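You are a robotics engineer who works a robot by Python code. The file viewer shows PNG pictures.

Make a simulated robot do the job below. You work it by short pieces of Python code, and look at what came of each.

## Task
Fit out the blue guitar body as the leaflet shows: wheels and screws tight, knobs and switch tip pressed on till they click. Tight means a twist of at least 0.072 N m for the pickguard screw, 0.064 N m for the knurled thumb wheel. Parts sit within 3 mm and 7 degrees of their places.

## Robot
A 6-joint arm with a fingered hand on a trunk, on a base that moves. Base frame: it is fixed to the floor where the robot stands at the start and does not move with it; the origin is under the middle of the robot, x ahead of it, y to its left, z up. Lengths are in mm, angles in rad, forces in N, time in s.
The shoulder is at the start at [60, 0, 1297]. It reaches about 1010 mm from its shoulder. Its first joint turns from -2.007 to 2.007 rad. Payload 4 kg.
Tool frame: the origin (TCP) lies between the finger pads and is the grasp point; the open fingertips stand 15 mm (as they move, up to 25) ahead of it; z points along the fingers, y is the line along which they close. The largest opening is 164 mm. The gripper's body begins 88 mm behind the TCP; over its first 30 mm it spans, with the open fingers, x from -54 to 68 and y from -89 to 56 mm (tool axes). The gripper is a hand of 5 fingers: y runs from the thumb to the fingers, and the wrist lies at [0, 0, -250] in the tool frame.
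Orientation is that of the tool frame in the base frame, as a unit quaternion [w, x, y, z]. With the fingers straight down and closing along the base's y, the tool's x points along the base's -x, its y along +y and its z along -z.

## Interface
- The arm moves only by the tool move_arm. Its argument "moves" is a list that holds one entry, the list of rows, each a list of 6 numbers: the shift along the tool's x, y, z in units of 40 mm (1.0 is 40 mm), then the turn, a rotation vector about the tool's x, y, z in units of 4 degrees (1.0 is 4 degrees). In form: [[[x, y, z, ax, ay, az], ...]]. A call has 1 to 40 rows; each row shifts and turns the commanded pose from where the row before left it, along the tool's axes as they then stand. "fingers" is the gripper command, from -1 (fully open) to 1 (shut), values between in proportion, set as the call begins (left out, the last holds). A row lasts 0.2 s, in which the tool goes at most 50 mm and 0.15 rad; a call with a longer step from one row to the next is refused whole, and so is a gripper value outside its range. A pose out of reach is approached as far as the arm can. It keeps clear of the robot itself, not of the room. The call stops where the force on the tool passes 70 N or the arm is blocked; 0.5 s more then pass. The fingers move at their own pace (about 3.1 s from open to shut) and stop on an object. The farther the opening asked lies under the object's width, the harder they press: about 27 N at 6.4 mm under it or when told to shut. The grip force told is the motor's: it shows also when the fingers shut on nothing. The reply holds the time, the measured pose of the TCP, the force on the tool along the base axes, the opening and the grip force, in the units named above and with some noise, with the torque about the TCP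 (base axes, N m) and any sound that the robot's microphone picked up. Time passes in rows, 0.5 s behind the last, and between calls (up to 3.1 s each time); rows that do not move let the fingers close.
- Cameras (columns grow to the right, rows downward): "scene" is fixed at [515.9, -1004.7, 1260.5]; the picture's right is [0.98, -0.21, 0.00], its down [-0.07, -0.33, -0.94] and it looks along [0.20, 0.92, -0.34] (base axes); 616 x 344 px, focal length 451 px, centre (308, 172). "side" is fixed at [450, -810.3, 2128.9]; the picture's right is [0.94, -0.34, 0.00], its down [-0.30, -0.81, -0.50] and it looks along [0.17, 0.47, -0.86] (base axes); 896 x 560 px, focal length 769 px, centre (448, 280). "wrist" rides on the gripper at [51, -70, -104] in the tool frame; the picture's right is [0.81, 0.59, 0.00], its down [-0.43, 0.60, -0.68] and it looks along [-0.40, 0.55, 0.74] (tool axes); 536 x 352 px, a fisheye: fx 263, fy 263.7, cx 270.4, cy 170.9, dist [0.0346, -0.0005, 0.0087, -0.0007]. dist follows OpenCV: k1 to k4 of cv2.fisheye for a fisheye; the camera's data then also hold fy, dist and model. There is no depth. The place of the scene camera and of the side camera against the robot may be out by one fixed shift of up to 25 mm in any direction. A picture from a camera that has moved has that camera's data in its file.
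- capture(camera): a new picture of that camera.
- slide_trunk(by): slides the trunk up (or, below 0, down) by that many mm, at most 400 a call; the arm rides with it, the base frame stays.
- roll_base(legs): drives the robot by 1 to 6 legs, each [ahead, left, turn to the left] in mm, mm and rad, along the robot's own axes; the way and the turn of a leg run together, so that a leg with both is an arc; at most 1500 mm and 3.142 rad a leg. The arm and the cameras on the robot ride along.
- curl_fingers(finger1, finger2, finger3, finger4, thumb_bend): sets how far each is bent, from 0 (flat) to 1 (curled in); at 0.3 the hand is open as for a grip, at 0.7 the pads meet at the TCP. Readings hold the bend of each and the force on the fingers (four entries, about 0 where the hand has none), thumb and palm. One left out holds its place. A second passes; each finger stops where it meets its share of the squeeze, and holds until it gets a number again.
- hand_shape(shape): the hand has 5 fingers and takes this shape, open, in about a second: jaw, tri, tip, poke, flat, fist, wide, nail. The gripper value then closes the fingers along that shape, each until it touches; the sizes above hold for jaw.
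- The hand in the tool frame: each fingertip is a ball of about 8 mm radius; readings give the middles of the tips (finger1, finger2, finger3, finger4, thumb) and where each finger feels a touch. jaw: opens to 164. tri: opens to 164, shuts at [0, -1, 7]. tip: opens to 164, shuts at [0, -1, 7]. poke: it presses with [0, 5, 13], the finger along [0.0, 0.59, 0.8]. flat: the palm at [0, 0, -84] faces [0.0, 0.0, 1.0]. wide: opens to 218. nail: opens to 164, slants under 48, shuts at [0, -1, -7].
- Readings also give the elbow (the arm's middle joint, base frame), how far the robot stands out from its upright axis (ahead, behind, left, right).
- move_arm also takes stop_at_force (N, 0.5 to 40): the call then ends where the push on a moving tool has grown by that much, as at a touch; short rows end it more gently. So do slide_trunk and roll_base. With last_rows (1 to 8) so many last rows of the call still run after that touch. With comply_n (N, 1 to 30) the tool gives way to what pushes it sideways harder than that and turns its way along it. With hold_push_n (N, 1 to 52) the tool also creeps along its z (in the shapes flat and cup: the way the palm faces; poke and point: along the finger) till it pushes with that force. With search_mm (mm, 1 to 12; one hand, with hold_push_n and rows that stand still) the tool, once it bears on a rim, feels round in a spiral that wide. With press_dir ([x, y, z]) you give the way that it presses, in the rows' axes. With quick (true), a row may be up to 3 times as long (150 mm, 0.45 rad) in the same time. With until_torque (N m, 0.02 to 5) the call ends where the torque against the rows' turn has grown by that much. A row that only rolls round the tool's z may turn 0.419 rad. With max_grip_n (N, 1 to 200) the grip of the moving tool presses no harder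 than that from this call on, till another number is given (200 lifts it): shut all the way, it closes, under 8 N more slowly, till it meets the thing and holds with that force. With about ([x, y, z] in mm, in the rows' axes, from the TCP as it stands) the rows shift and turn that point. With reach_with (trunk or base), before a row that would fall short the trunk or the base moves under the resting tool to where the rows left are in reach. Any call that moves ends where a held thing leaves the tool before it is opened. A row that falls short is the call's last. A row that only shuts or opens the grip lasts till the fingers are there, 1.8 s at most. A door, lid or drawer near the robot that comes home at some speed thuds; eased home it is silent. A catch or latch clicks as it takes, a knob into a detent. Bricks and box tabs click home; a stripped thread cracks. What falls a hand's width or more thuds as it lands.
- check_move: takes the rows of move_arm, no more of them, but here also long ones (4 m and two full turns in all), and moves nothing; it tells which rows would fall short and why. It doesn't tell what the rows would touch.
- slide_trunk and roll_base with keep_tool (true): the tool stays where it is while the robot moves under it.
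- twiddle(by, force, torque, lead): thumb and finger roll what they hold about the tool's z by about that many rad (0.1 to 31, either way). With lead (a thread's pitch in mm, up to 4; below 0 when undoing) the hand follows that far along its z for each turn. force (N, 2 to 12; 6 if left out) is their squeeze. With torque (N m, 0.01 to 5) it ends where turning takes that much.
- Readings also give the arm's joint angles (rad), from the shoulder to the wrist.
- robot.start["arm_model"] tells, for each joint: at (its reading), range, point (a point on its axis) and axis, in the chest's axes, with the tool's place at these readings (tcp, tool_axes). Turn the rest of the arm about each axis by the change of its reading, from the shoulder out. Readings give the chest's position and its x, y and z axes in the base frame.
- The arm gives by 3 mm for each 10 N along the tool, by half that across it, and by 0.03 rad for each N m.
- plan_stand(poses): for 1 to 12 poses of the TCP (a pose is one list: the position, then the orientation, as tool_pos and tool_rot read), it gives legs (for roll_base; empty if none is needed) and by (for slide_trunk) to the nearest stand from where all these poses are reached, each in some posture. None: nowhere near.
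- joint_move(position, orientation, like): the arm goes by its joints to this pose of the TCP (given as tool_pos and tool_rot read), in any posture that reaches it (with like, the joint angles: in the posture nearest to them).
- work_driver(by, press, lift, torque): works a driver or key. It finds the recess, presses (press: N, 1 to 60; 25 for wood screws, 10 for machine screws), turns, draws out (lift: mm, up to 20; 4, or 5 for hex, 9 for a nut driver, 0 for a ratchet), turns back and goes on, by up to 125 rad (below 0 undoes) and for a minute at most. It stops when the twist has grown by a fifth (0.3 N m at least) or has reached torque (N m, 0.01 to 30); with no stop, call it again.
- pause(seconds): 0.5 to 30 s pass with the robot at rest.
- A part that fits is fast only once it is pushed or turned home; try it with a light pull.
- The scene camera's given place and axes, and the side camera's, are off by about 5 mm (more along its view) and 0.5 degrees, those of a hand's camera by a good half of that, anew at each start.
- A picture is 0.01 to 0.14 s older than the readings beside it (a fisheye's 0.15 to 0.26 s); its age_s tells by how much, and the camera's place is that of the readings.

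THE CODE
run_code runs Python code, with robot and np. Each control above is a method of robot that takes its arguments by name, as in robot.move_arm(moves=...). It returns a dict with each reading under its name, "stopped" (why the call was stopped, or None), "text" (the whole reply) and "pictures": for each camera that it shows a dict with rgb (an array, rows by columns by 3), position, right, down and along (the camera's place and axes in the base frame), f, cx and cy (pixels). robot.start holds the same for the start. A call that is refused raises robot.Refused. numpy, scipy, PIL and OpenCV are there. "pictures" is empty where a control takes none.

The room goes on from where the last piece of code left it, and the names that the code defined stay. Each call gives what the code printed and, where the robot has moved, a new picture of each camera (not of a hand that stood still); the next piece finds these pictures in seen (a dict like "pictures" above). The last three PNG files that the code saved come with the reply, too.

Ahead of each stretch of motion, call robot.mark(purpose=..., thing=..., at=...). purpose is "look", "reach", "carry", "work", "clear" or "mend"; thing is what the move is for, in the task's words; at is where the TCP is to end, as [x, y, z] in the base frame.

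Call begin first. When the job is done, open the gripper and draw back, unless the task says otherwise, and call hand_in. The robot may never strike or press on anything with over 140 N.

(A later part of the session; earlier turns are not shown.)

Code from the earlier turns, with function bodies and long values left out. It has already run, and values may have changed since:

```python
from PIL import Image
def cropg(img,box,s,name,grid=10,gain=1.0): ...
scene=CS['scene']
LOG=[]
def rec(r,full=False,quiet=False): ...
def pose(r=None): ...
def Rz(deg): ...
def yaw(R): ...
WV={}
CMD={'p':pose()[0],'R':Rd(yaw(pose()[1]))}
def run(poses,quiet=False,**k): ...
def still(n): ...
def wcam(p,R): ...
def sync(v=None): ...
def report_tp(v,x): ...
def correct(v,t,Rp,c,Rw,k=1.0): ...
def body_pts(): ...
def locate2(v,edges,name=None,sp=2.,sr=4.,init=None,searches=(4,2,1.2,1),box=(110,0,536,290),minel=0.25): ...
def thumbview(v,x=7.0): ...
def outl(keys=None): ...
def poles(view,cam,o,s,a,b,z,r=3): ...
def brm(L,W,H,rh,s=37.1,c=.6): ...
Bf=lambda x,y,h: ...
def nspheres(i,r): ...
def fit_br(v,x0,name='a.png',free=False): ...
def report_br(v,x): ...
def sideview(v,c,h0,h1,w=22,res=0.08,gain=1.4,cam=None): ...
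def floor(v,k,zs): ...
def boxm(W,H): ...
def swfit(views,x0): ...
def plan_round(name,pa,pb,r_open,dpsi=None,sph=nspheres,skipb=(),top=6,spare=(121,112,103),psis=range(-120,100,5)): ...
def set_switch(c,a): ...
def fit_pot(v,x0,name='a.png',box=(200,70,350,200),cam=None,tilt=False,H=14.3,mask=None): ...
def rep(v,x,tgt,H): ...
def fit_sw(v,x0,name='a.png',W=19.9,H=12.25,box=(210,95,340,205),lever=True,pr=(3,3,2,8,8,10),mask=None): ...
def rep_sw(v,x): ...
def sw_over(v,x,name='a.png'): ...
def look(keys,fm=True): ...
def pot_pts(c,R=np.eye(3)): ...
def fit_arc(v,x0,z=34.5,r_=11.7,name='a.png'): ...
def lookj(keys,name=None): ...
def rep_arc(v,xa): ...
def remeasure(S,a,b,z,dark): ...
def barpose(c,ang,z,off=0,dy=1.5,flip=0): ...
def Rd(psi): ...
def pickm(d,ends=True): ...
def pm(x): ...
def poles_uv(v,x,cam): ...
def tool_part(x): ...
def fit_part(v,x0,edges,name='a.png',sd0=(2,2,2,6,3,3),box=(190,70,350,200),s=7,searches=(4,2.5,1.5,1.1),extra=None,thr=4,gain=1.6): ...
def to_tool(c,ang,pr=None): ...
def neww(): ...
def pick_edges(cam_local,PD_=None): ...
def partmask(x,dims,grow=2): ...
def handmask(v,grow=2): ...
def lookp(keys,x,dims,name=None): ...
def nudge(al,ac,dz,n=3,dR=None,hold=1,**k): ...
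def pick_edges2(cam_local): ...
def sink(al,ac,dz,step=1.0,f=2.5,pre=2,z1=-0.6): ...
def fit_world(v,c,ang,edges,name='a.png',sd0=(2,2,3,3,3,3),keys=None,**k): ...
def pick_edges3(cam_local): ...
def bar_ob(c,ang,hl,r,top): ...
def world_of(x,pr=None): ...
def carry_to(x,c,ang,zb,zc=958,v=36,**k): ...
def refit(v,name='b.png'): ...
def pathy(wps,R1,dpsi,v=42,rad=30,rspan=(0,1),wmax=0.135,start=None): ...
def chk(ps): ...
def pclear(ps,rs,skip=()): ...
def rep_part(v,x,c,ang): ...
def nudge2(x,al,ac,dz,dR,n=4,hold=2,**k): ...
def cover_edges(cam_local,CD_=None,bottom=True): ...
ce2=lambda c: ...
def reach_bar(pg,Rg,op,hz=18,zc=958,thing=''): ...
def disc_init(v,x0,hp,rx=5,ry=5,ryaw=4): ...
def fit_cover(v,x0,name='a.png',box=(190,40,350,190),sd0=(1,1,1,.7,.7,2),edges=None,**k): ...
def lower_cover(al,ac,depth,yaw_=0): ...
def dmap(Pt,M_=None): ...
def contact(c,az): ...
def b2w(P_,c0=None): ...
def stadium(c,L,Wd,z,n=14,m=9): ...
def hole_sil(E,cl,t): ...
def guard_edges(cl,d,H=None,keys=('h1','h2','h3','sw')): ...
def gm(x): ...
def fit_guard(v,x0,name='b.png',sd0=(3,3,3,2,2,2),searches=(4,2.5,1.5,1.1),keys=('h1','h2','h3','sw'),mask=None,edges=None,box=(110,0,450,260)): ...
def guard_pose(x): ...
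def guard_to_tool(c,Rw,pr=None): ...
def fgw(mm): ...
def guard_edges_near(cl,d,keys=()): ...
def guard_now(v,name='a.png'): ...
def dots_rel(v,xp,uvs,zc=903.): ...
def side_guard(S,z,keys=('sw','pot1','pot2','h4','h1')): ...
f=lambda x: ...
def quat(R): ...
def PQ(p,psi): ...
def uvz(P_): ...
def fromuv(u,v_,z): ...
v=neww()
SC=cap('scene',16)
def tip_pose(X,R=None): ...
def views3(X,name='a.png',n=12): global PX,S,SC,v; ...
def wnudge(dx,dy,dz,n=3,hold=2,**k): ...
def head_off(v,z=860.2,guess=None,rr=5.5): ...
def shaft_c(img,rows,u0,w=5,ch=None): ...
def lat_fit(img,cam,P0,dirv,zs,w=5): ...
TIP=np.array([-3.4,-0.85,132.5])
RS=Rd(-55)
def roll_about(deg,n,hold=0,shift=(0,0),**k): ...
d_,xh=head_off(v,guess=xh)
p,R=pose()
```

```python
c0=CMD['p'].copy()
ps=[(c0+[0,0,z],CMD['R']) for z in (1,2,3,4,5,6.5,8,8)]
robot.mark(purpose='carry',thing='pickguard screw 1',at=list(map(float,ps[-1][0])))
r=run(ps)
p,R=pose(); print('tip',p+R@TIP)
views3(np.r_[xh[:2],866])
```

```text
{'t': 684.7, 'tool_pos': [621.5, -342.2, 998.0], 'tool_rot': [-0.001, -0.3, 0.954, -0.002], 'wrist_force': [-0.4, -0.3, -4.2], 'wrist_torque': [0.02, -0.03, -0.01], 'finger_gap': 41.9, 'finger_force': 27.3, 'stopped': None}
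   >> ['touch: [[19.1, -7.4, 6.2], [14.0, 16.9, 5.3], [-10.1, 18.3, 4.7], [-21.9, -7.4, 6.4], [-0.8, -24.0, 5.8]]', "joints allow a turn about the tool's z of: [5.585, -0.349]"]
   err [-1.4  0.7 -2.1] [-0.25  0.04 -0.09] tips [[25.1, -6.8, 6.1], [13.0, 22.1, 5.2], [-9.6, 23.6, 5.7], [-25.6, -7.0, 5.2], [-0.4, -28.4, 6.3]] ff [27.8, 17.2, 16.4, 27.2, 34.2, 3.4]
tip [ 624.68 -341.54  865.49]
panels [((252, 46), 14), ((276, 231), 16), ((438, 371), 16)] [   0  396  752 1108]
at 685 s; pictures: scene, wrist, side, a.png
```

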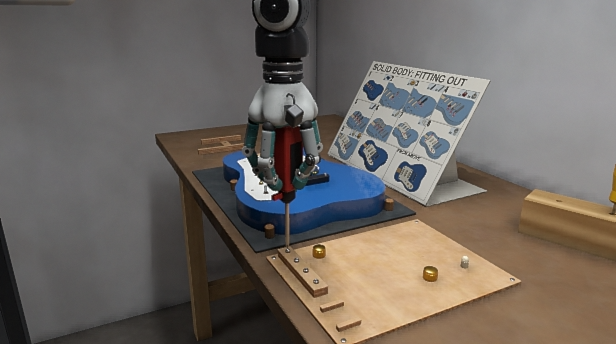

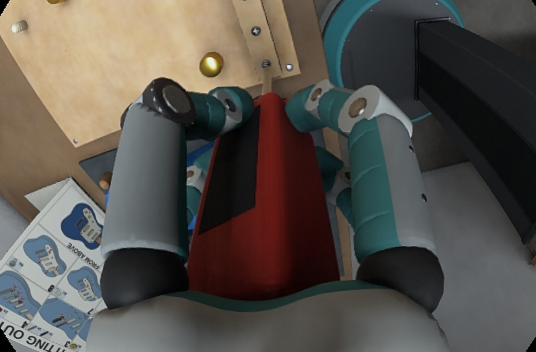

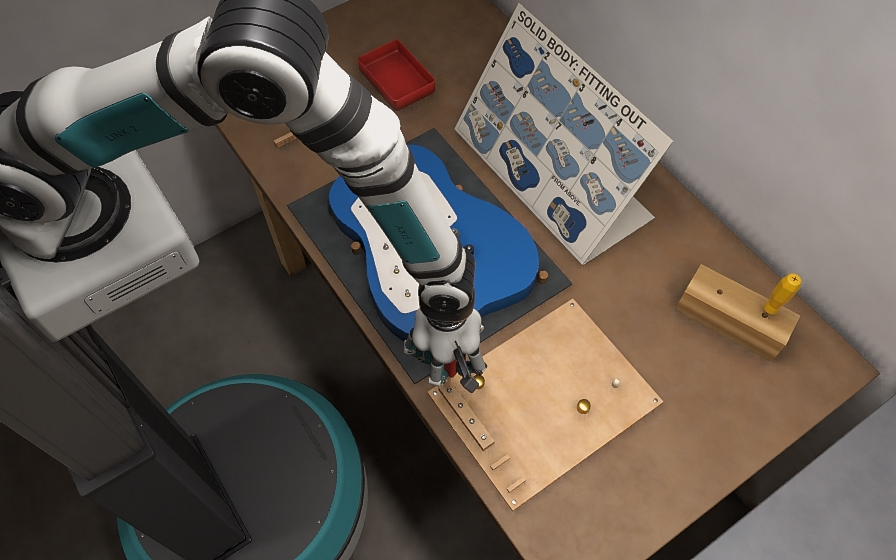

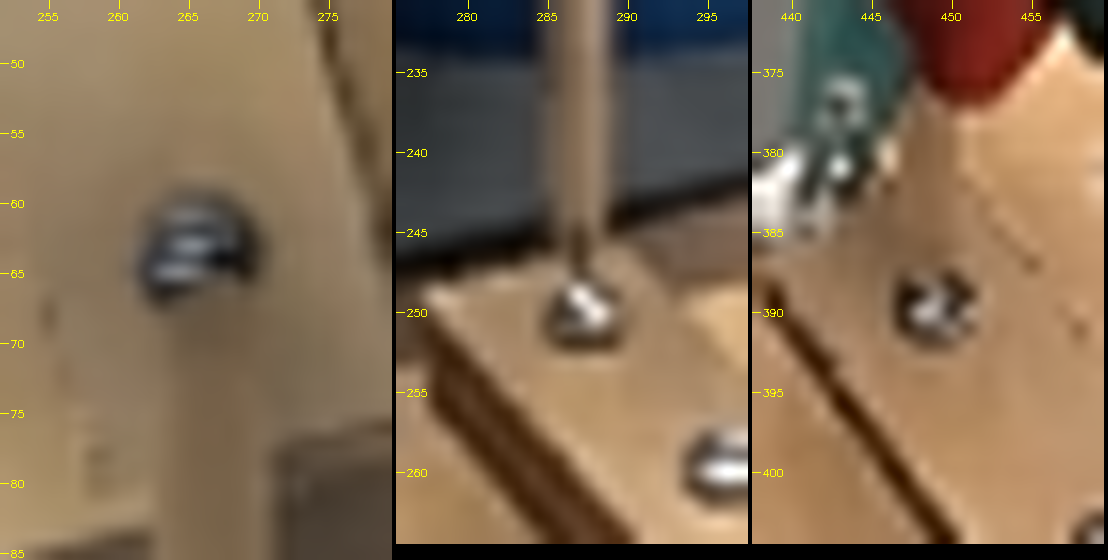

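```python
c0=CMD['p'].copy()
ps=[(c0+[0.3*min(1,(i+1)/2),0,-(i+1)*1.0],CMD['R']) for i in range(8)]
robot.mark(purpose='mend',thing='pickguard screw 1',at=list(map(float,c0+[0,0,-8])))
r=run(ps,stop_at_force=3); print('tip',pose()[0]+pose()[1]@TIP)
r=run(still(7),hold_push_n=12.5); print(r['text'])
p,R=pose(); print('tip',p+R@TIP)
```

```text
{'t': 686.8, 'tool_pos': [620.2, -342.7, 992.6], 'tool_rot': [0.0, -0.3, 0.954, -0.001], 'wrist_force': [-0.3, 0.3, -3.1], 'wrist_torque': [0.08, 0.02, 0.02], 'finger_gap': 42.3, 'finger_force': 27.3, 'stopped': "stopped in row 8: the force on the tool changed by as much as was asked; the commanded pose now lies on the row's line, as far along as the tool got"}
   >> ['touch: [[19.8, -6.1, 6.6], [12.0, 16.6, 4.7], [-9.6, 18.0, 4.7], [-22.4, -8.5, 6.4], [0.4, -25.2, 5.6]]', "joints allow a turn about the tool's z of: [5.585, -0.349]", "stopped in row 8: the force on the tool changed by as much as was asked; the commanded pose now lies on the row's line, as far along as the tool got"]
   err [0. 0. 0.] [-0.11 -0.03 -0.09] tips [[25.1, -6.8, 6.1], [13.0, 22.1, 5.2], [-9.6, 23.6, 5.7], [-25.6, -7.0, 5.2], [-0.4, -28.4, 6.3]] ff [27.8, 17.0, 16.3, 27.0, 34.1, 3.2]
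tip [ 623.55 -341.7   860.1 ]
{'t': 688.4, 'tool_pos': [623.1, -343.9, 990.8], 'tool_rot': [0.001, -0.301, 0.954, -0.003], 'wrist_force': [-0.5, 1.1, 10.0], 'wrist_torque': [0.02, -0.01, 0.04], 'finger_gap': 41.2, 'finger_force': 27.2, 'stopped': None}
   >> ['mean force: [-0.53, 0.58, 8.35]', 'touch: [[19.8, -5.4, 5.9], [11.1, 18.9, 4.3], [-9.8, 18.0, 3.9], [-22.2, -5.9, 5.7], [0.9, -24.2, 5.3]]', "joints allow a turn about the tool's z of: [5.585, -0.349]"]
   err [0. 0. 0.] [-0.29 -0.21  0.02] tips [[25.0, -5.7, 6.0], [10.6, 22.8, 4.2], [-8.9, 22.7, 4.4], [-26.4, -5.8, 5.9], [0.4, -27.0, 6.7]] ff [24.3, 20.3, 20.2, 24.6, 28.5, 8.9]
t: 688.4
tool_pos: [623.1, -343.9, 990.8]
tool_rot: [0.001, -0.301, 0.954, -0.003]
wrist_force: [-0.5, 1.1, 10.0]
mean force: [-0.53, 0.58, 8.35]
wrist_torque: [0.02, -0.01, 0.04]
finger_gap: 41.2
finger_force: 27.2
shape: jaw
bend: [0.62, 0.63, 0.63, 0.61, 0.6]
finger forces: [24.3, 20.3, 20.2, 24.6, 28.5, 8.9]
fingertips: [[25.0, -5.7, 6.0], [10.6, 22.8, 4.2], [-8.9, 22.7, 4.4], [-26.4, -5.8, 5.9], [0.4, -27.0, 6.7]]
touch: [[19.8, -5.4, 5.9], [11.1, 18.9, 4.3], [-9.8, 18.0, 3.9], [-22.2, -5.9, 5.7], [0.9, -24.2, 5.3]]
joint angles: [0.698, 0.935, 0.0, 1.888, -0.009, 0.312, -2.621]
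elbow: [474.5, -275.9, 1614.4]
joints allow a turn about the tool's z of: [5.585, -0.349]
trunk travel left (down, up): [-965.0, 25.0]
robot x, y, heading: [140.1, -152.2, 0.251]
stands out: [491.0, 351.0, 314.0, 416.0]
chest position: [139.9, -154.7, 1437.5]
chest axes: [[0.9689, 0.2474, -0.0009], [-0.2474, 0.9689, 0.0002], [0.0009, 0.0, 1.0]]
tip [ 626.86 -343.32  858.31]
at 688 s; pictures: scene, wrist, side
```

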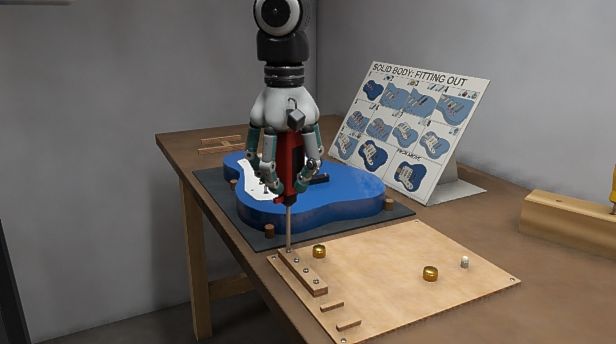

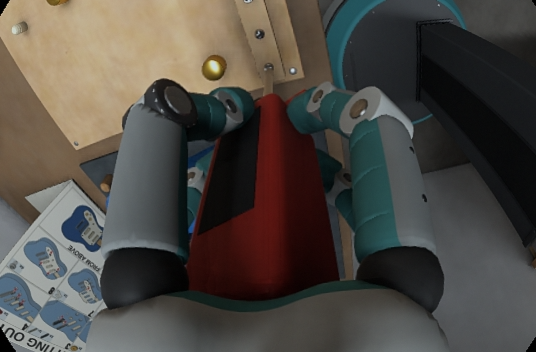

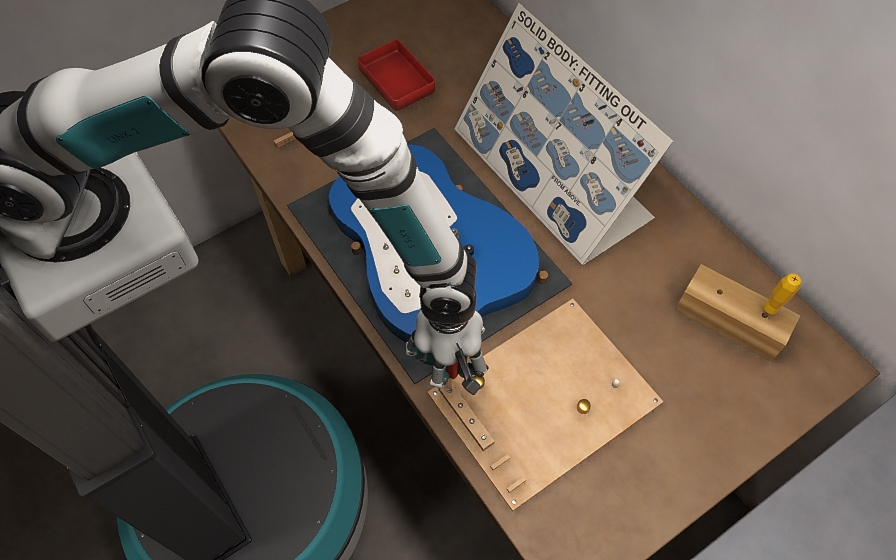

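```python
fr=[robot.capture(camera='wrist') for i in range(6)]
print([f.get('t') for f in fr]); print(fr[-1]['text'][:400])
Image.fromarray(np.hstack([cropg(f['pictures']['wrist']['rgb'],(258,56,278,90),9,None,grid=0,gain=1.3) for f in fr])).save('b.png')
views3(np.r_[xh[:2],864])
```

```text
[None, None, None, None, None, None]
taken
panels [((255, 50), 14), ((276, 232), 16), ((438, 372), 16)] [   0  396  752 1108]
at 698 s; pictures: b.png, a.png
```

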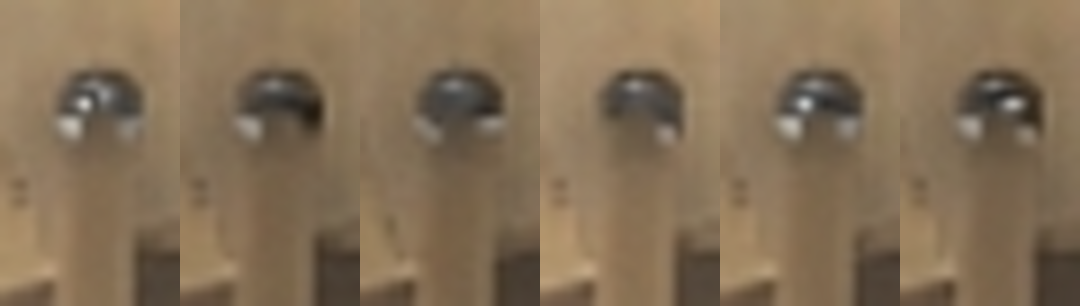

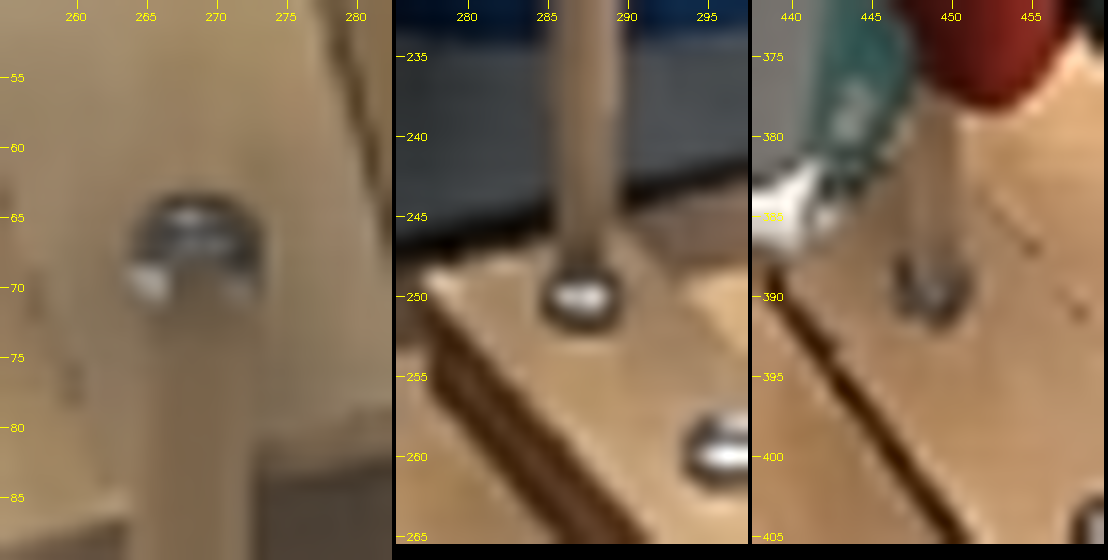

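```python
c0=CMD['p'].copy(); CMD['R']=Rd(35)
ps=[(c0+[0,0,z],CMD['R']) for z in (1.5,3,4,5,6,7,8,9.5,11,12,12)]
robot.mark(purpose='carry',thing='pickguard screw 1',at=list(map(float,ps[-1][0])))
r=run(ps)
p,R=pose(); print('tip',p+R@TIP)
views3(np.r_[xh[:2],866])
```

```text
{'t': 700.6, 'tool_pos': [621.6, -344.9, 998.6], 'tool_rot': [-0.001, -0.3, 0.954, -0.001], 'wrist_force': [-0.6, 0.0, -2.8], 'wrist_torque': [0.02, 0.01, 0.02], 'finger_gap': 40.8, 'finger_force': 26.9, 'stopped': None}
   >> ['touch: [[20.4, -5.1, 5.4], [8.1, 17.8, 3.3], [-5.3, 18.5, 3.7], [-22.2, -3.9, 6.4], [0.4, -23.9, 6.2]]', "joints allow a turn about the tool's z of: [5.585, -0.349]"]
   err [-1.5 -1.  -4.2] [-0.14  0.07 -0.09] tips [[24.5, -4.5, 4.6], [8.1, 21.9, 2.8], [-5.3, 23.4, 1.9], [-27.5, -3.9, 6.8], [0.0, -28.9, 6.5]] ff [22.8, 20.5, 20.6, 23.6, 28.9, 7.5]
tip [ 624.7  -343.98  866.09]
panels [((252, 48), 14), ((276, 231), 16), ((438, 371), 16)] [   0  396  752 1108]
at 701 s; pictures: scene, wrist, side, a.png
```

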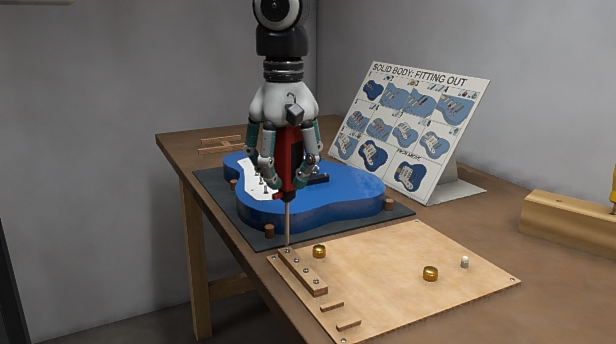

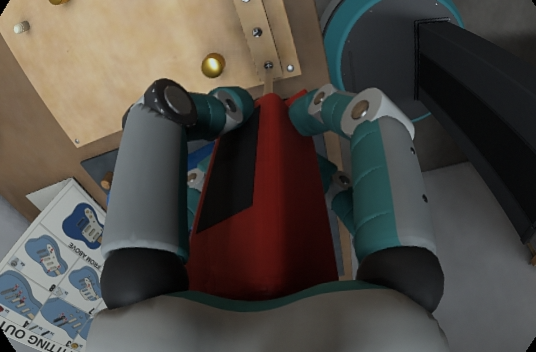

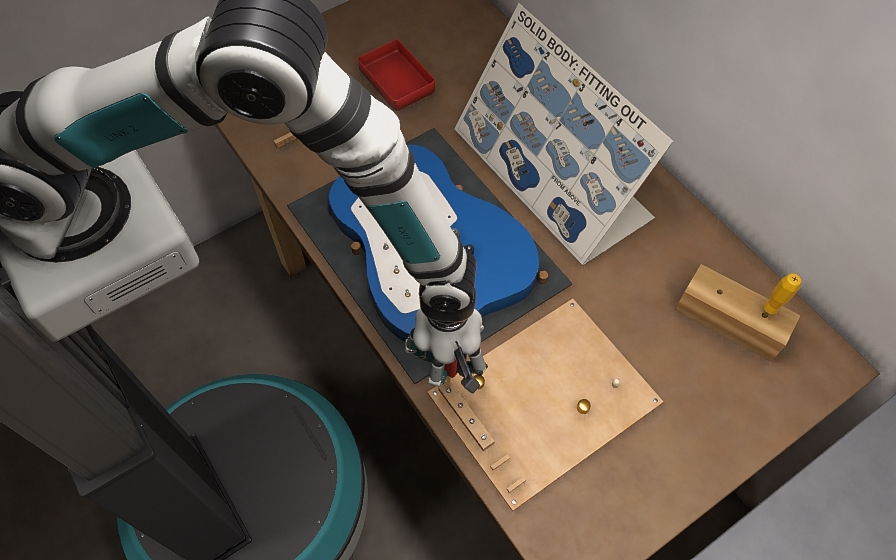

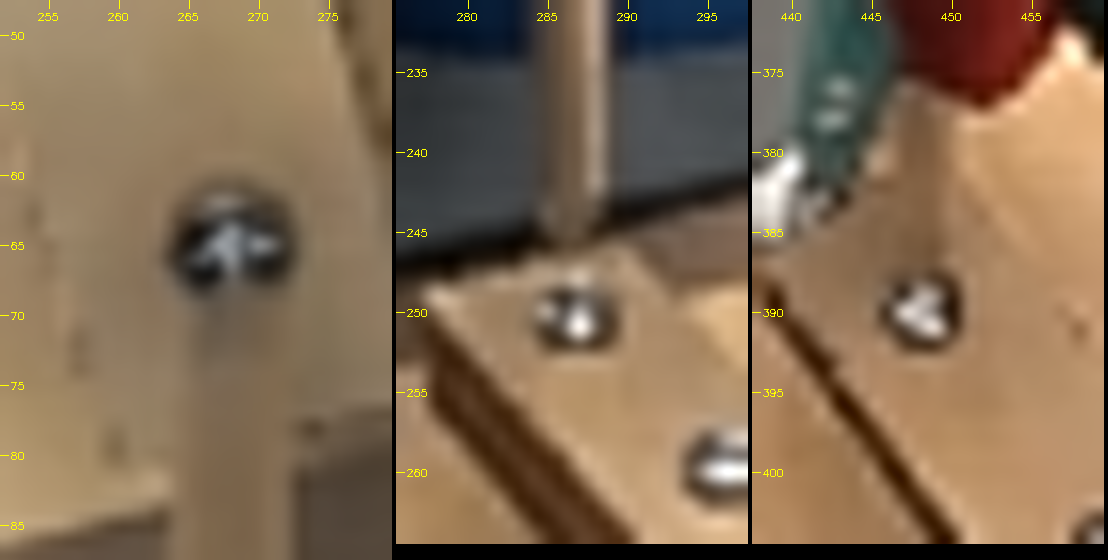

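```python
TIP=np.array([-2.2,-0.7,133.0])
CMD['p']=pose()[0]
X=np.array([625.6,-342.9,867.5]); Ra=CMD['R'].copy(); X0=CMD['p']+Ra@TIP; n=13; ps=[]
for i in range(n):
    f=(i+1)/n; Ri=Rz(-90*f)@Ra; ps.append((X0+(X-X0)*min(1,f*2)-Ri@TIP,Ri))
robot.mark(purpose='mend',thing='pickguard screw 1',at=list(map(float,ps[-1][0])))
r=run(ps+[ps[-1]])
p,R=pose(); print('tip',p+R@TIP)
views3(np.r_[xh[:2],866]); d_,xh=head_off(v,guess=xh)
T_=p+R@TIP
print(lat_fit(WV[v]['f32'],wcam(p,R),T_,-R[:,2],range(12,50,12),7)[:,1], lat_fit(SC['f32'],scene,T_,-R[:,2],range(16,76,12),4)[:,1],scene.proj(np.r_[xh[:2],860.5]))
```

```text
{'t': 703.8, 'tool_pos': [625.4, -338.6, 1001.4], 'tool_rot': [0.0, 0.464, 0.886, 0.001], 'wrist_force': [0.2, 0.2, -2.5], 'wrist_torque': [0.02, 0.01, -0.02], 'finger_gap': 40.8, 'finger_force': 27.0, 'stopped': None}
   >> ['touch: [[19.9, -4.9, 3.9], [8.0, 18.3, 4.0], [-5.1, 18.3, 2.5], [-21.3, -4.5, 6.5], [-0.2, -23.7, 6.1]]', "joints allow a turn about the tool's z of: [4.014, -1.92]"]
   err [0.49 2.1  0.9 ] [ 0.1  -0.05 -0.28] tips [[24.5, -4.5, 4.6], [8.1, 21.9, 2.8], [-5.3, 23.4, 1.9], [-27.5, -3.9, 6.8], [0.0, -28.9, 6.5]] ff [22.9, 20.5, 20.0, 23.5, 29.1, 7.2]
tip [ 626.2  -340.57  868.4 ]
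panels [((251, 44), 14), ((276, 231), 16), ((438, 371), 16)] [   0  396  752 1108]
head [ 623.46 -342.68    4.33] [0.1  0.07 0.06] rms 0.16 tip-head [2.74 2.11 7.  ] lag [0.49 2.1  0.9 ]
[0.26 0.52 0.21 0.31] [ 0.9   0.42  0.16  0.19 -0.07] [286.86 251.03]
at 704 s; pictures: scene, wrist, side, a.png
```

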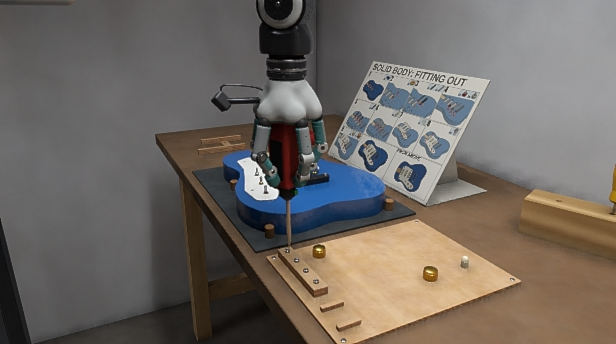

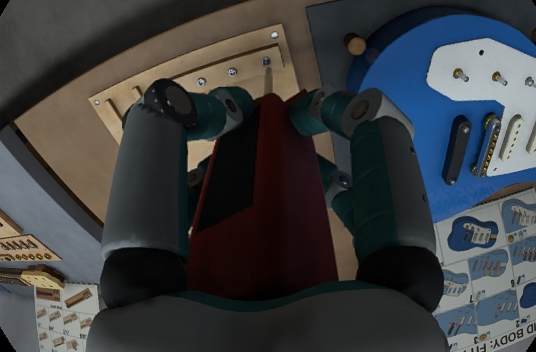

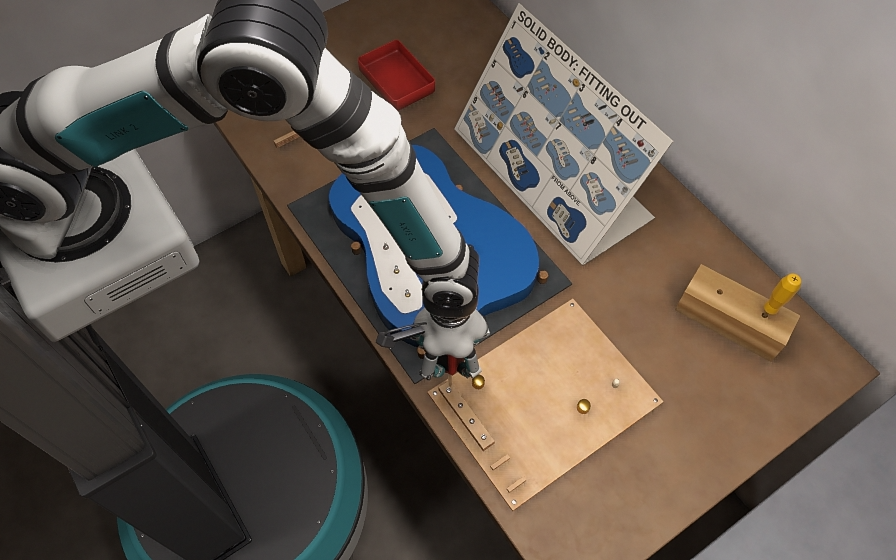

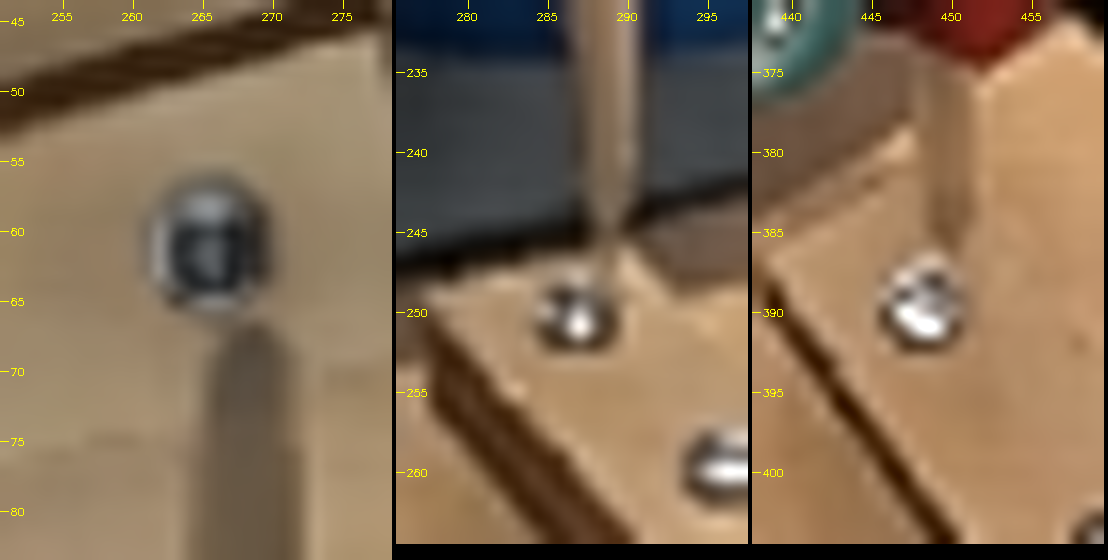

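```python
TIP=np.array([-2.1,-0.3,133.0])
r=wnudge(-2.6,-2.2,-1.5)
p,R=pose(); print('tip',p+R@TIP)
views3(np.r_[xh[:2],866]); d_,xh=head_off(v,guess=xh)
```

```text
{'t': 704.9, 'tool_pos': [623.6, -341.7, 999.7], 'tool_rot': [0.0, 0.463, 0.886, 0.0], 'wrist_force': [-0.5, 0.0, -2.5], 'wrist_torque': [0.03, 0.03, -0.01], 'finger_gap': 40.8, 'finger_force': 26.6, 'stopped': None}
   >> ['mean force: [0.31, 0.08, -3.57]', 'touch: [[19.8, -5.5, 4.9], [8.1, 18.1, 4.8], [-6.0, 17.9, 3.3], [-21.7, -4.2, 5.3], [-0.2, -24.4, 6.5]]', "joints allow a turn about the tool's z of: [4.014, -1.92]"]
   err [1.29 1.2  0.7 ] [ 0.    0.   -0.18] tips [[24.5, -4.5, 4.6], [8.1, 21.9, 2.8], [-5.3, 23.4, 1.9], [-27.5, -3.9, 6.8], [0.0, -28.9, 6.5]] ff [22.9, 20.4, 19.9, 23.5, 29.1, 7.3]
tip [ 624.55 -343.6   866.7 ]
panels [((255, 45), 14), ((275, 231), 16), ((437, 371), 16)] [   0  396  752 1108]
head [ 624.82 -343.49    4.27] [0.1  0.07 0.06] rms 0.16 tip-head [-0.27 -0.1   5.3 ] lag [1.29 1.2  0.7 ]
at 705 s; pictures: scene, wrist, side, a.png
```

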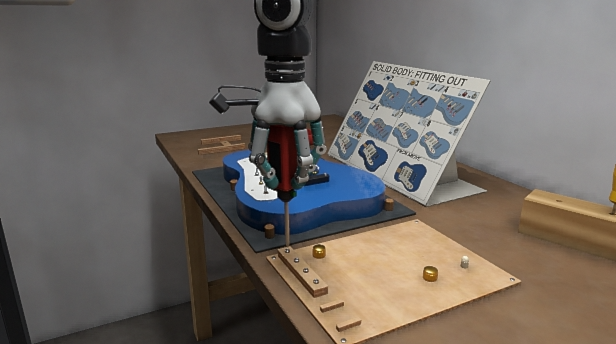

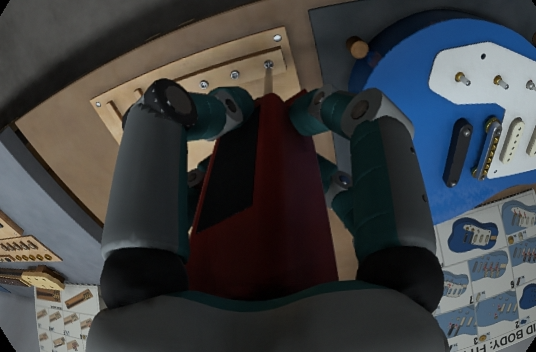

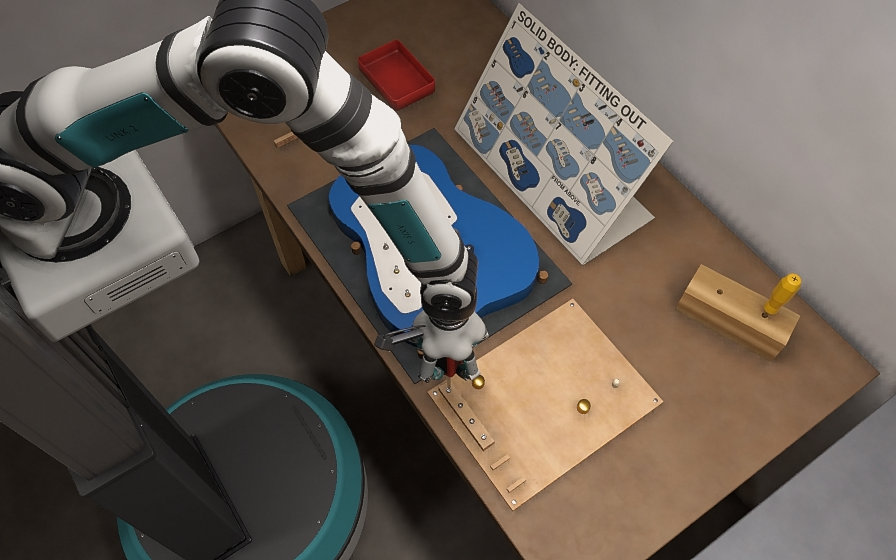

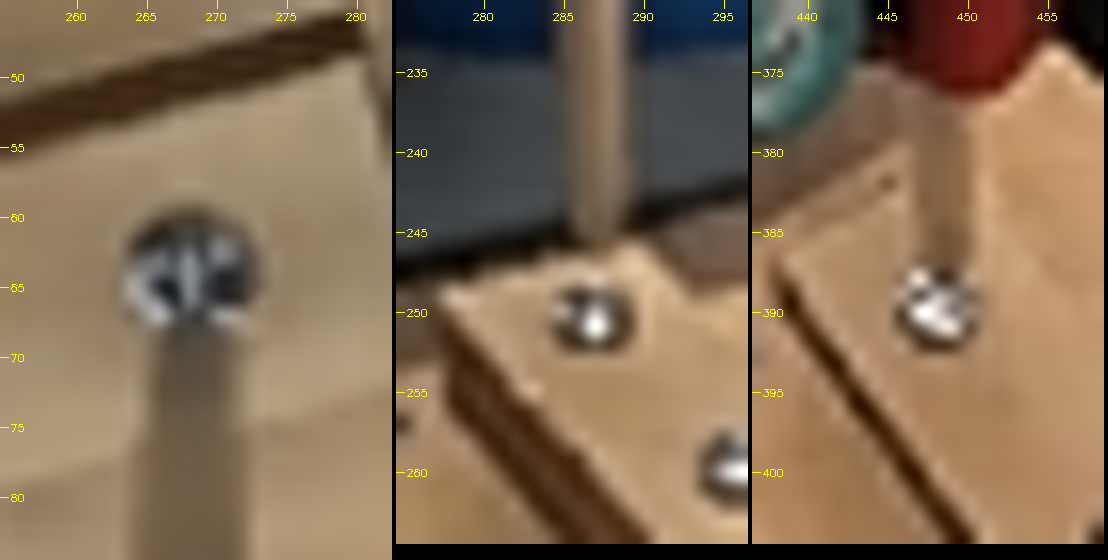

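```python
robot.mark(purpose='mend',thing='pickguard screw 1',at=list(map(float,p+[0,0,13])))
r=robot.work_driver(by=6,press=7,lift=20); rec(r); sync(); print(r['text'])
p,R=pose(); print('tip',p+R@TIP, yaw(R))
views3(p+R@TIP+[0,0,-10])
```

```text
{'t': 768.1, 'tool_pos': [622.6, -347.0, 1034.7], 'tool_rot': [-0.002, 0.871, 0.492, 0.018], 'wrist_force': [-0.1, 0.2, -3.2], 'wrist_torque': [-0.01, 0.0, -0.02], 'finger_gap': 40.8, 'finger_force': 27.1, 'stopped': 'nothing hangs on the bit'}
   >> ['mean force: [-0.05, -0.01, -3.48]', 'touch: [[19.2, -3.5, 6.1], [6.8, 17.7, 3.3], [-4.2, 17.8, 2.9], [-21.9, -4.1, 6.1], [0.2, -24.9, 6.8]]', 'turned: 0.0', 'stopped: nothing hangs on the bit']
t: 768.1
tool_pos: [622.6, -347.0, 1034.7]
tool_rot: [-0.002, 0.871, 0.492, 0.018]
wrist_force: [-0.1, 0.2, -3.2]
mean force: [-0.05, -0.01, -3.48]
wrist_torque: [-0.01, 0.0, -0.02]
finger_gap: 40.8
finger_force: 27.1
shape: jaw
bend: [0.62, 0.64, 0.65, 0.61, 0.6]
finger forces: [22.6, 21.5, 21.5, 23.7, 30.1, 5.8]
fingertips: [[25.2, -4.4, 4.7], [8.1, 21.9, 2.8], [-5.7, 21.8, 1.8], [-27.5, -3.9, 6.8], [0.0, -28.9, 6.5]]
touch: [[19.2, -3.5, 6.1], [6.8, 17.7, 3.3], [-4.2, 17.8, 2.9], [-21.9, -4.1, 6.1], [0.2, -24.9, 6.8]]
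joint angles: [0.724, 0.824, 0.0, 1.95, 0.096, 0.353, -0.021]
elbow: [450.1, -268.5, 1649.5]
trunk travel left (down, up): [-965.0, 25.0]
robot x, y, heading: [140.1, -152.2, 0.251]
stands out: [486.0, 351.0, 314.0, 375.0]
chest position: [141.5, -154.1, 1437.1]
chest axes: [[0.9689, 0.2475, -0.0014], [-0.2475, 0.9689, 0.0006], [0.0015, -0.0003, 1.0]]
turned: 0.0
stopped: nothing hangs on the bit
tip [ 625.16 -345.83  901.71] -121.09213350722857
panels [((254, 43), 14), ((276, 218), 16), ((439, 367), 16)] [   0  396  752 1108]
at 768 s; pictures: scene, wrist, side, a.png
```

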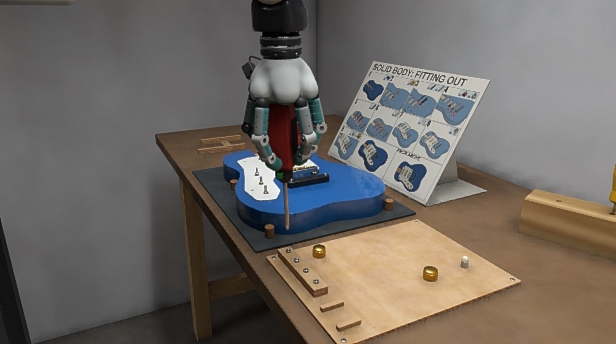

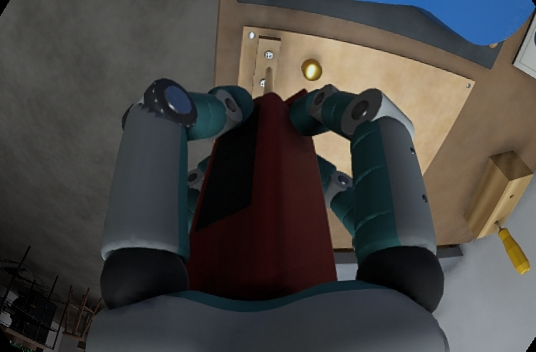

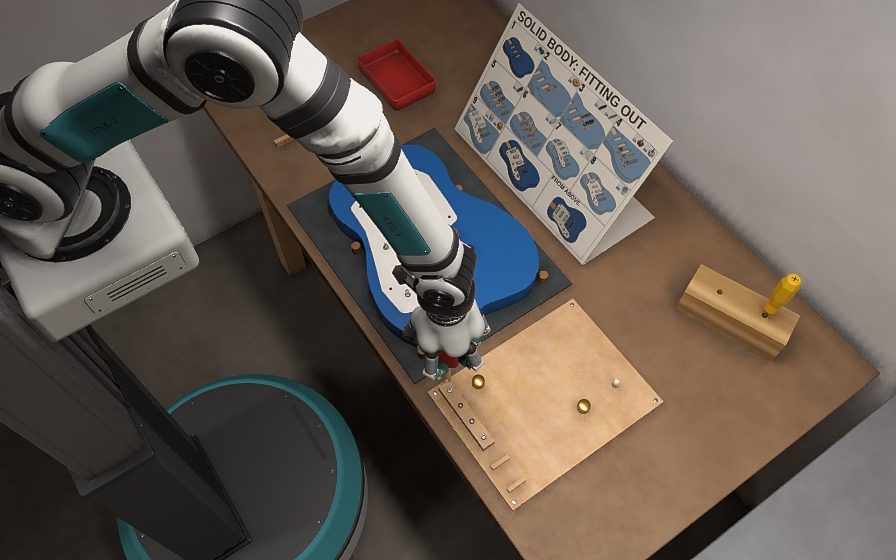

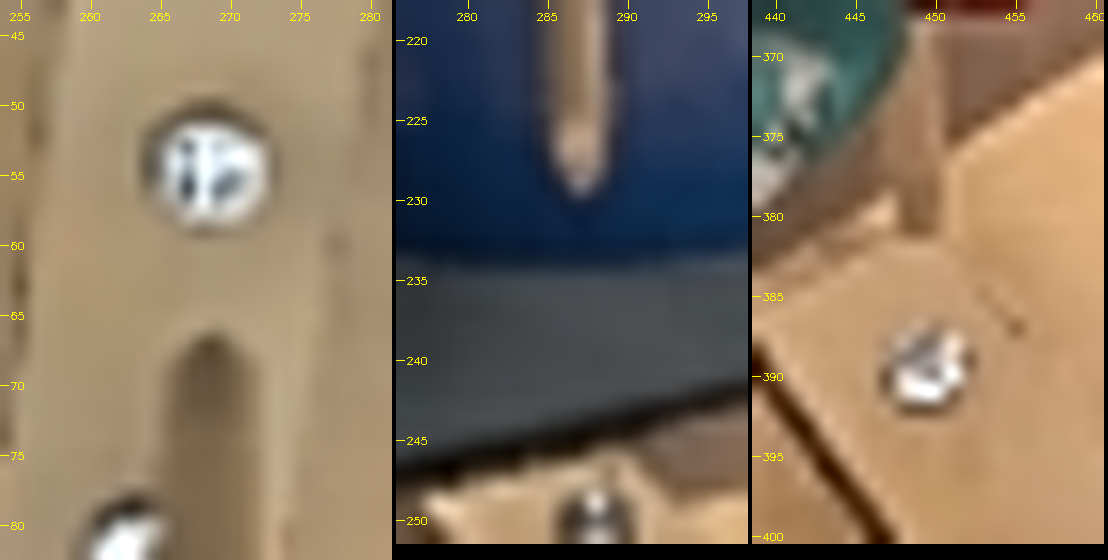

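```python
for L in LOG:
    if 'shape' in L and L['t']<100:
        ft=L.get('fingertips')
        print(L['t'],L['shape'],L['tool_pos'],'gap',L['finger_gap'],'F',L['wrist_force'][2],'tips',ft[1],ft[2],ft[4],'ff',L['finger forces'],str(L.get('stopped'))[:70], L.get('turned',''))
print(set(L.get('shape') for L in LOG))
```

```text
2.8 jaw [754.1, -444.8, 1190.5] gap 164.2 F 0.1 tips [53.1, 72.7, 7.4] [-53.4, 73.3, 6.9] [0.1, -90.1, 7.1] ff [0.1, 0.0, 0.0, 0.1, 0.0, 0.0] None 
3.7 nail [753.8, -444.7, 1190.8] gap 164.2 F 0.5 tips [53.1, 72.7, 7.4] [-53.4, 73.3, 6.9] [0.1, -90.1, 7.1] ff [0.0, 0.1, 0.0, 0.0, 0.1, 0.1] None 
7.4 nail [703.6, -434.8, 925.3] gap 31.4 F -0.3 tips [14.5, 18.9, -6.9] [-14.3, 19.0, -6.5] [-0.1, -24.0, -6.7] ff [0.0, 0.0, 0.1, 0.1, 0.1, 0.0] None 
9.5 nail [708.0, -434.8, 854.7] gap 31.5 F -1.1 tips [14.5, 18.9, -6.9] [-14.3, 19.0, -6.5] [-0.1, -24.0, -6.7] ff [0.0, 0.0, 0.0, 0.1, 0.1, 0.0] None 
10.8 nail [707.4, -435.6, 851.3] gap 31.5 F -0.2 tips [14.5, 18.9, -6.9] [-14.3, 19.0, -6.5] [-0.1, -24.0, -6.7] ff [0.0, 0.1, 0.2, 0.1, 0.0, 0.0] None 
12.6 nail [707.2, -437.7, 845.3] gap 32.2 F 1.3 tips [14.4, 19.7, -8.3] [-14.0, 19.4, -9.0] [0.0, -23.7, -7.7] ff [0.1, 0.8, 0.7, 0.0, 0.8, 0.1] None 
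14.1 nail [706.8, -437.5, 845.4] gap 17.8 F 3.6 tips [10.0, 14.6, -6.9] [-8.5, 12.6, -8.2] [-0.6, -16.2, -8.3] ff [1.8, 3.1, 1.3, 1.7, 3.8, 0.0] None 
15.8 nail [707.1, -436.4, 897.2] gap 18.0 F -1.5 tips [10.0, 14.6, -6.9] [-8.5, 12.6, -8.2] [-0.6, -16.2, -8.3] ff [0.1, 1.4, 0.1, 0.1, 1.4, 0.0] None 
18.9 nail [666.7, -85.1, 937.1] gap 16.5 F 0.5 tips [10.2, 12.5, -8.4] [-10.0, 13.2, -7.6] [0.4, -15.4, -6.9] ff [0.0, 2.3, 2.5, 0.0, 3.1, 0.0] None 
20.8 nail [663.1, -87.3, 919.5] gap 16.7 F 0.5 tips [8.9, 14.3, -8.3] [-10.0, 13.2, -7.6] [0.2, -14.4, -8.2] ff [0.1, 2.5, 3.0, 0.1, 3.6, 0.1] None 
22.6 nail [664.9, -85.6, 915.7] gap 16.0 F 1.4 tips [8.3, 13.4, -8.6] [-8.0, 13.5, -8.7] [0.6, -15.6, -6.6] ff [0.1, 2.5, 1.8, 0.1, 5.1, 0.0] stopped in row 6: the force on the tool changed by as much as was aske 
25.9 nail [663.6, -87.3, 905.2] gap 15.6 F -0.2 tips [9.4, 13.6, -6.5] [-9.2, 12.8, -8.1] [-0.5, -14.6, -7.2] ff [0.0, 2.9, 1.9, 0.0, 4.2, 0.0] stopped in row 14: the force on the tool changed by as much as was ask 
27.4 nail [663.7, -85.9, 903.4] gap 15.3 F 0.9 tips [9.4, 13.6, -7.5] [-10.9, 13.2, -8.9] [-0.5, -14.6, -7.2] ff [0.0, 2.7, 2.9, 0.0, 4.3, 0.0] None 
29.4 nail [664.3, -85.8, 901.4] gap 17.7 F 2.3 tips [8.5, 13.0, -7.8] [-10.9, 13.2, -8.9] [0.1, -14.7, -8.4] ff [0.1, 3.3, 3.2, 0.0, 4.3, 0.0] None 
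53.1 nail [664.7, -84.0, 905.5] gap 11.6 F -0.9 tips [9.2, 11.9, -5.9] [-7.8, 9.8, -9.3] [0.1, -10.9, -10.0] ff [0.0, 3.0, 0.1, 0.1, 0.1, 0.0] the grip shut on nothing 
60.8 nail [664.5, -84.3, 936.2] gap 30.4 F -0.6 tips [13.4, 18.6, -7.0] [-13.2, 19.7, -7.7] [-0.1, -22.6, -7.2] ff [0.0, 0.0, 0.0, 0.1, 0.0, 0.1] None 
61.7 tip [664.2, -83.8, 936.0] gap 157.4 F -0.8 tips [50.8, 70.1, 8.4] [-50.9, 69.6, 7.9] [0.2, -87.3, 6.4] ff [0.0, 0.0, 0.0, 0.0, 0.0, 0.0] None 
65.5 tip [663.1, -85.7, 905.6] gap 30.6 F 0.1 tips [13.8, 19.2, 7.1] [-14.1, 19.2, 6.0] [-0.6, -22.7, 7.0] ff [0.0, 0.1, 0.1, 0.1, 0.1, 0.0] None 
67.3 tip [662.4, -85.1, 905.5] gap 17.6 F -0.7 tips [9.6, 13.2, 5.7] [-8.8, 13.1, 5.3] [0.2, -17.3, 7.4] ff [0.0, 4.9, 4.7, 0.1, 10.3, 0.0] None 
69.1 tip [662.6, -85.4, 906.0] gap 15.9 F 0.7 tips [10.5, 14.2, 7.5] [-10.6, 14.9, 7.2] [0.6, -15.9, 6.9] ff [0.1, 3.7, 3.1, 2.1, 3.8, 0.1] stopped in row 7: the torque grew by the amount asked; the commanded p 
70.3 tip [663.8, -84.4, 906.8] gap 17.0 F 0.2 tips [9.4, 15.5, 6.4] [-10.5, 15.2, 6.5] [0.2, -16.9, 6.8] ff [0.1, 1.5, 0.0, 0.5, 0.9, 0.0] None 
71.3 fingers [663.7, -85.7, 907.5] gap 88.7 F 4.5 tips [10.6, 14.5, 7.7] [-9.7, 14.0, 7.9] [-0.2, -16.6, 8.7] ff [0.1, 1.2, 1.1, 0.1, 6.4, 0.1] None 
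71.8 fingers [663.7, -85.7, 907.5] gap 90.4 F 5.1 tips [10.6, 14.5, 7.7] [-9.7, 14.0, 7.9] [-0.2, -16.6, 8.7] ff [0.0, 1.1, 1.2, 0.1, 6.6, 0.0] None 
74.3 fingers [664.1, -84.7, 907.8] gap 99.6 F 2.4 tips [11.2, 14.1, 9.5] [-10.9, 14.3, 8.2] [-0.2, -16.6, 8.7] ff [0.1, 3.2, 1.5, 0.0, 3.4, 0.0] None 
78.9 tip [662.5, -85.1, 909.4] gap 26.7 F -0.1 tips [12.4, 18.7, 7.7] [-12.2, 17.1, 7.0] [0.4, -21.8, 7.1] ff [0.1, 0.0, 0.0, 0.0, 0.0, 0.1] None 
80.2 fingers [664.1, -84.6, 909.8] gap 100.8 F 2.8 tips [11.4, 13.8, 8.2] [-9.7, 14.6, 8.2] [-0.4, -15.7, 9.4] ff [0.0, 0.6, 1.0, 0.1, 2.8, 0.1] None 
83.6 fingers [665.7, -82.5, 908.4] gap 100.9 F 0.4 tips [10.3, 14.5, 9.1] [-11.1, 15.4, 8.5] [-0.1, -14.1, 8.4] ff [0.0, 1.4, 2.0, 0.0, 5.6, 0.0] None 
87.4 tip [663.0, -85.5, 910.1] gap 28.2 F 0.2 tips [13.3, 18.0, 6.8] [-13.0, 17.9, 7.5] [0.2, -22.5, 6.2] ff [0.0, 0.1, 0.0, 0.1, 0.0, 0.1] None 
88.7 fingers [662.2, -85.7, 909.8] gap 108.1 F 3.1 tips [9.8, 14.9, 7.4] [-10.2, 14.1, 7.0] [-0.1, -16.5, 9.7] ff [0.1, 1.4, 1.5, 0.0, 4.8, 0.0] None 
92.3 fingers [663.4, -83.6, 909.4] gap 108.8 F 1.5 tips [11.1, 15.3, 8.8] [-7.7, 15.1, 9.7] [0.1, -15.3, 9.4] ff [0.0, 1.9, 2.2, 0.0, 7.3, 0.1] stopped in row 14: the torque grew by the amount asked; the commanded  
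92.8 fingers [663.3, -83.5, 909.4] gap 108.8 F 1.2 tips [11.1, 15.3, 8.8] [-7.7, 15.1, 9.7] [0.1, -15.3, 9.4] ff [0.1, 2.1, 2.5, 0.0, 7.1, 0.0] None 
93.1 fingers [663.3, -83.4, 909.4] gap 108.8 F 0.3 tips [11.1, 15.3, 8.8] [-7.7, 15.1, 9.7] [0.1, -15.3, 9.4] ff [0.0, 2.1, 2.5, 0.0, 7.1, 0.1] None 
94.0 fingers [664.2, -82.6, 910.4] gap 108.8 F 3.6 tips [10.3, 16.3, 10.8] [-9.4, 15.0, 10.7] [-0.2, -13.4, 9.3] ff [0.0, 7.4, 5.2, 0.1, 15.1, 0.0] None 
96.7 fingers [665.1, -81.9, 912.5] gap 110.2 F 10.3 tips [11.4, 15.3, 10.9] [-8.2, 17.3, 11.8] [0.0, -5.6, 6.0] ff [0.1, 2.8, 2.3, 0.1, 16.9, 0.0] None 
97.2 fingers [665.1, -81.9, 912.6] gap 110.2 F 10.9 tips [11.4, 15.3, 10.9] [-8.2, 17.3, 11.8] [0.0, -5.6, 6.0] ff [0.0, 2.8, 2.2, 0.0, 16.7, 0.0] None 
{'nail', 'jaw', 'fingers', 'tip', 'wide'}
at 768 s; pictures: none, as the robot has not moved
```

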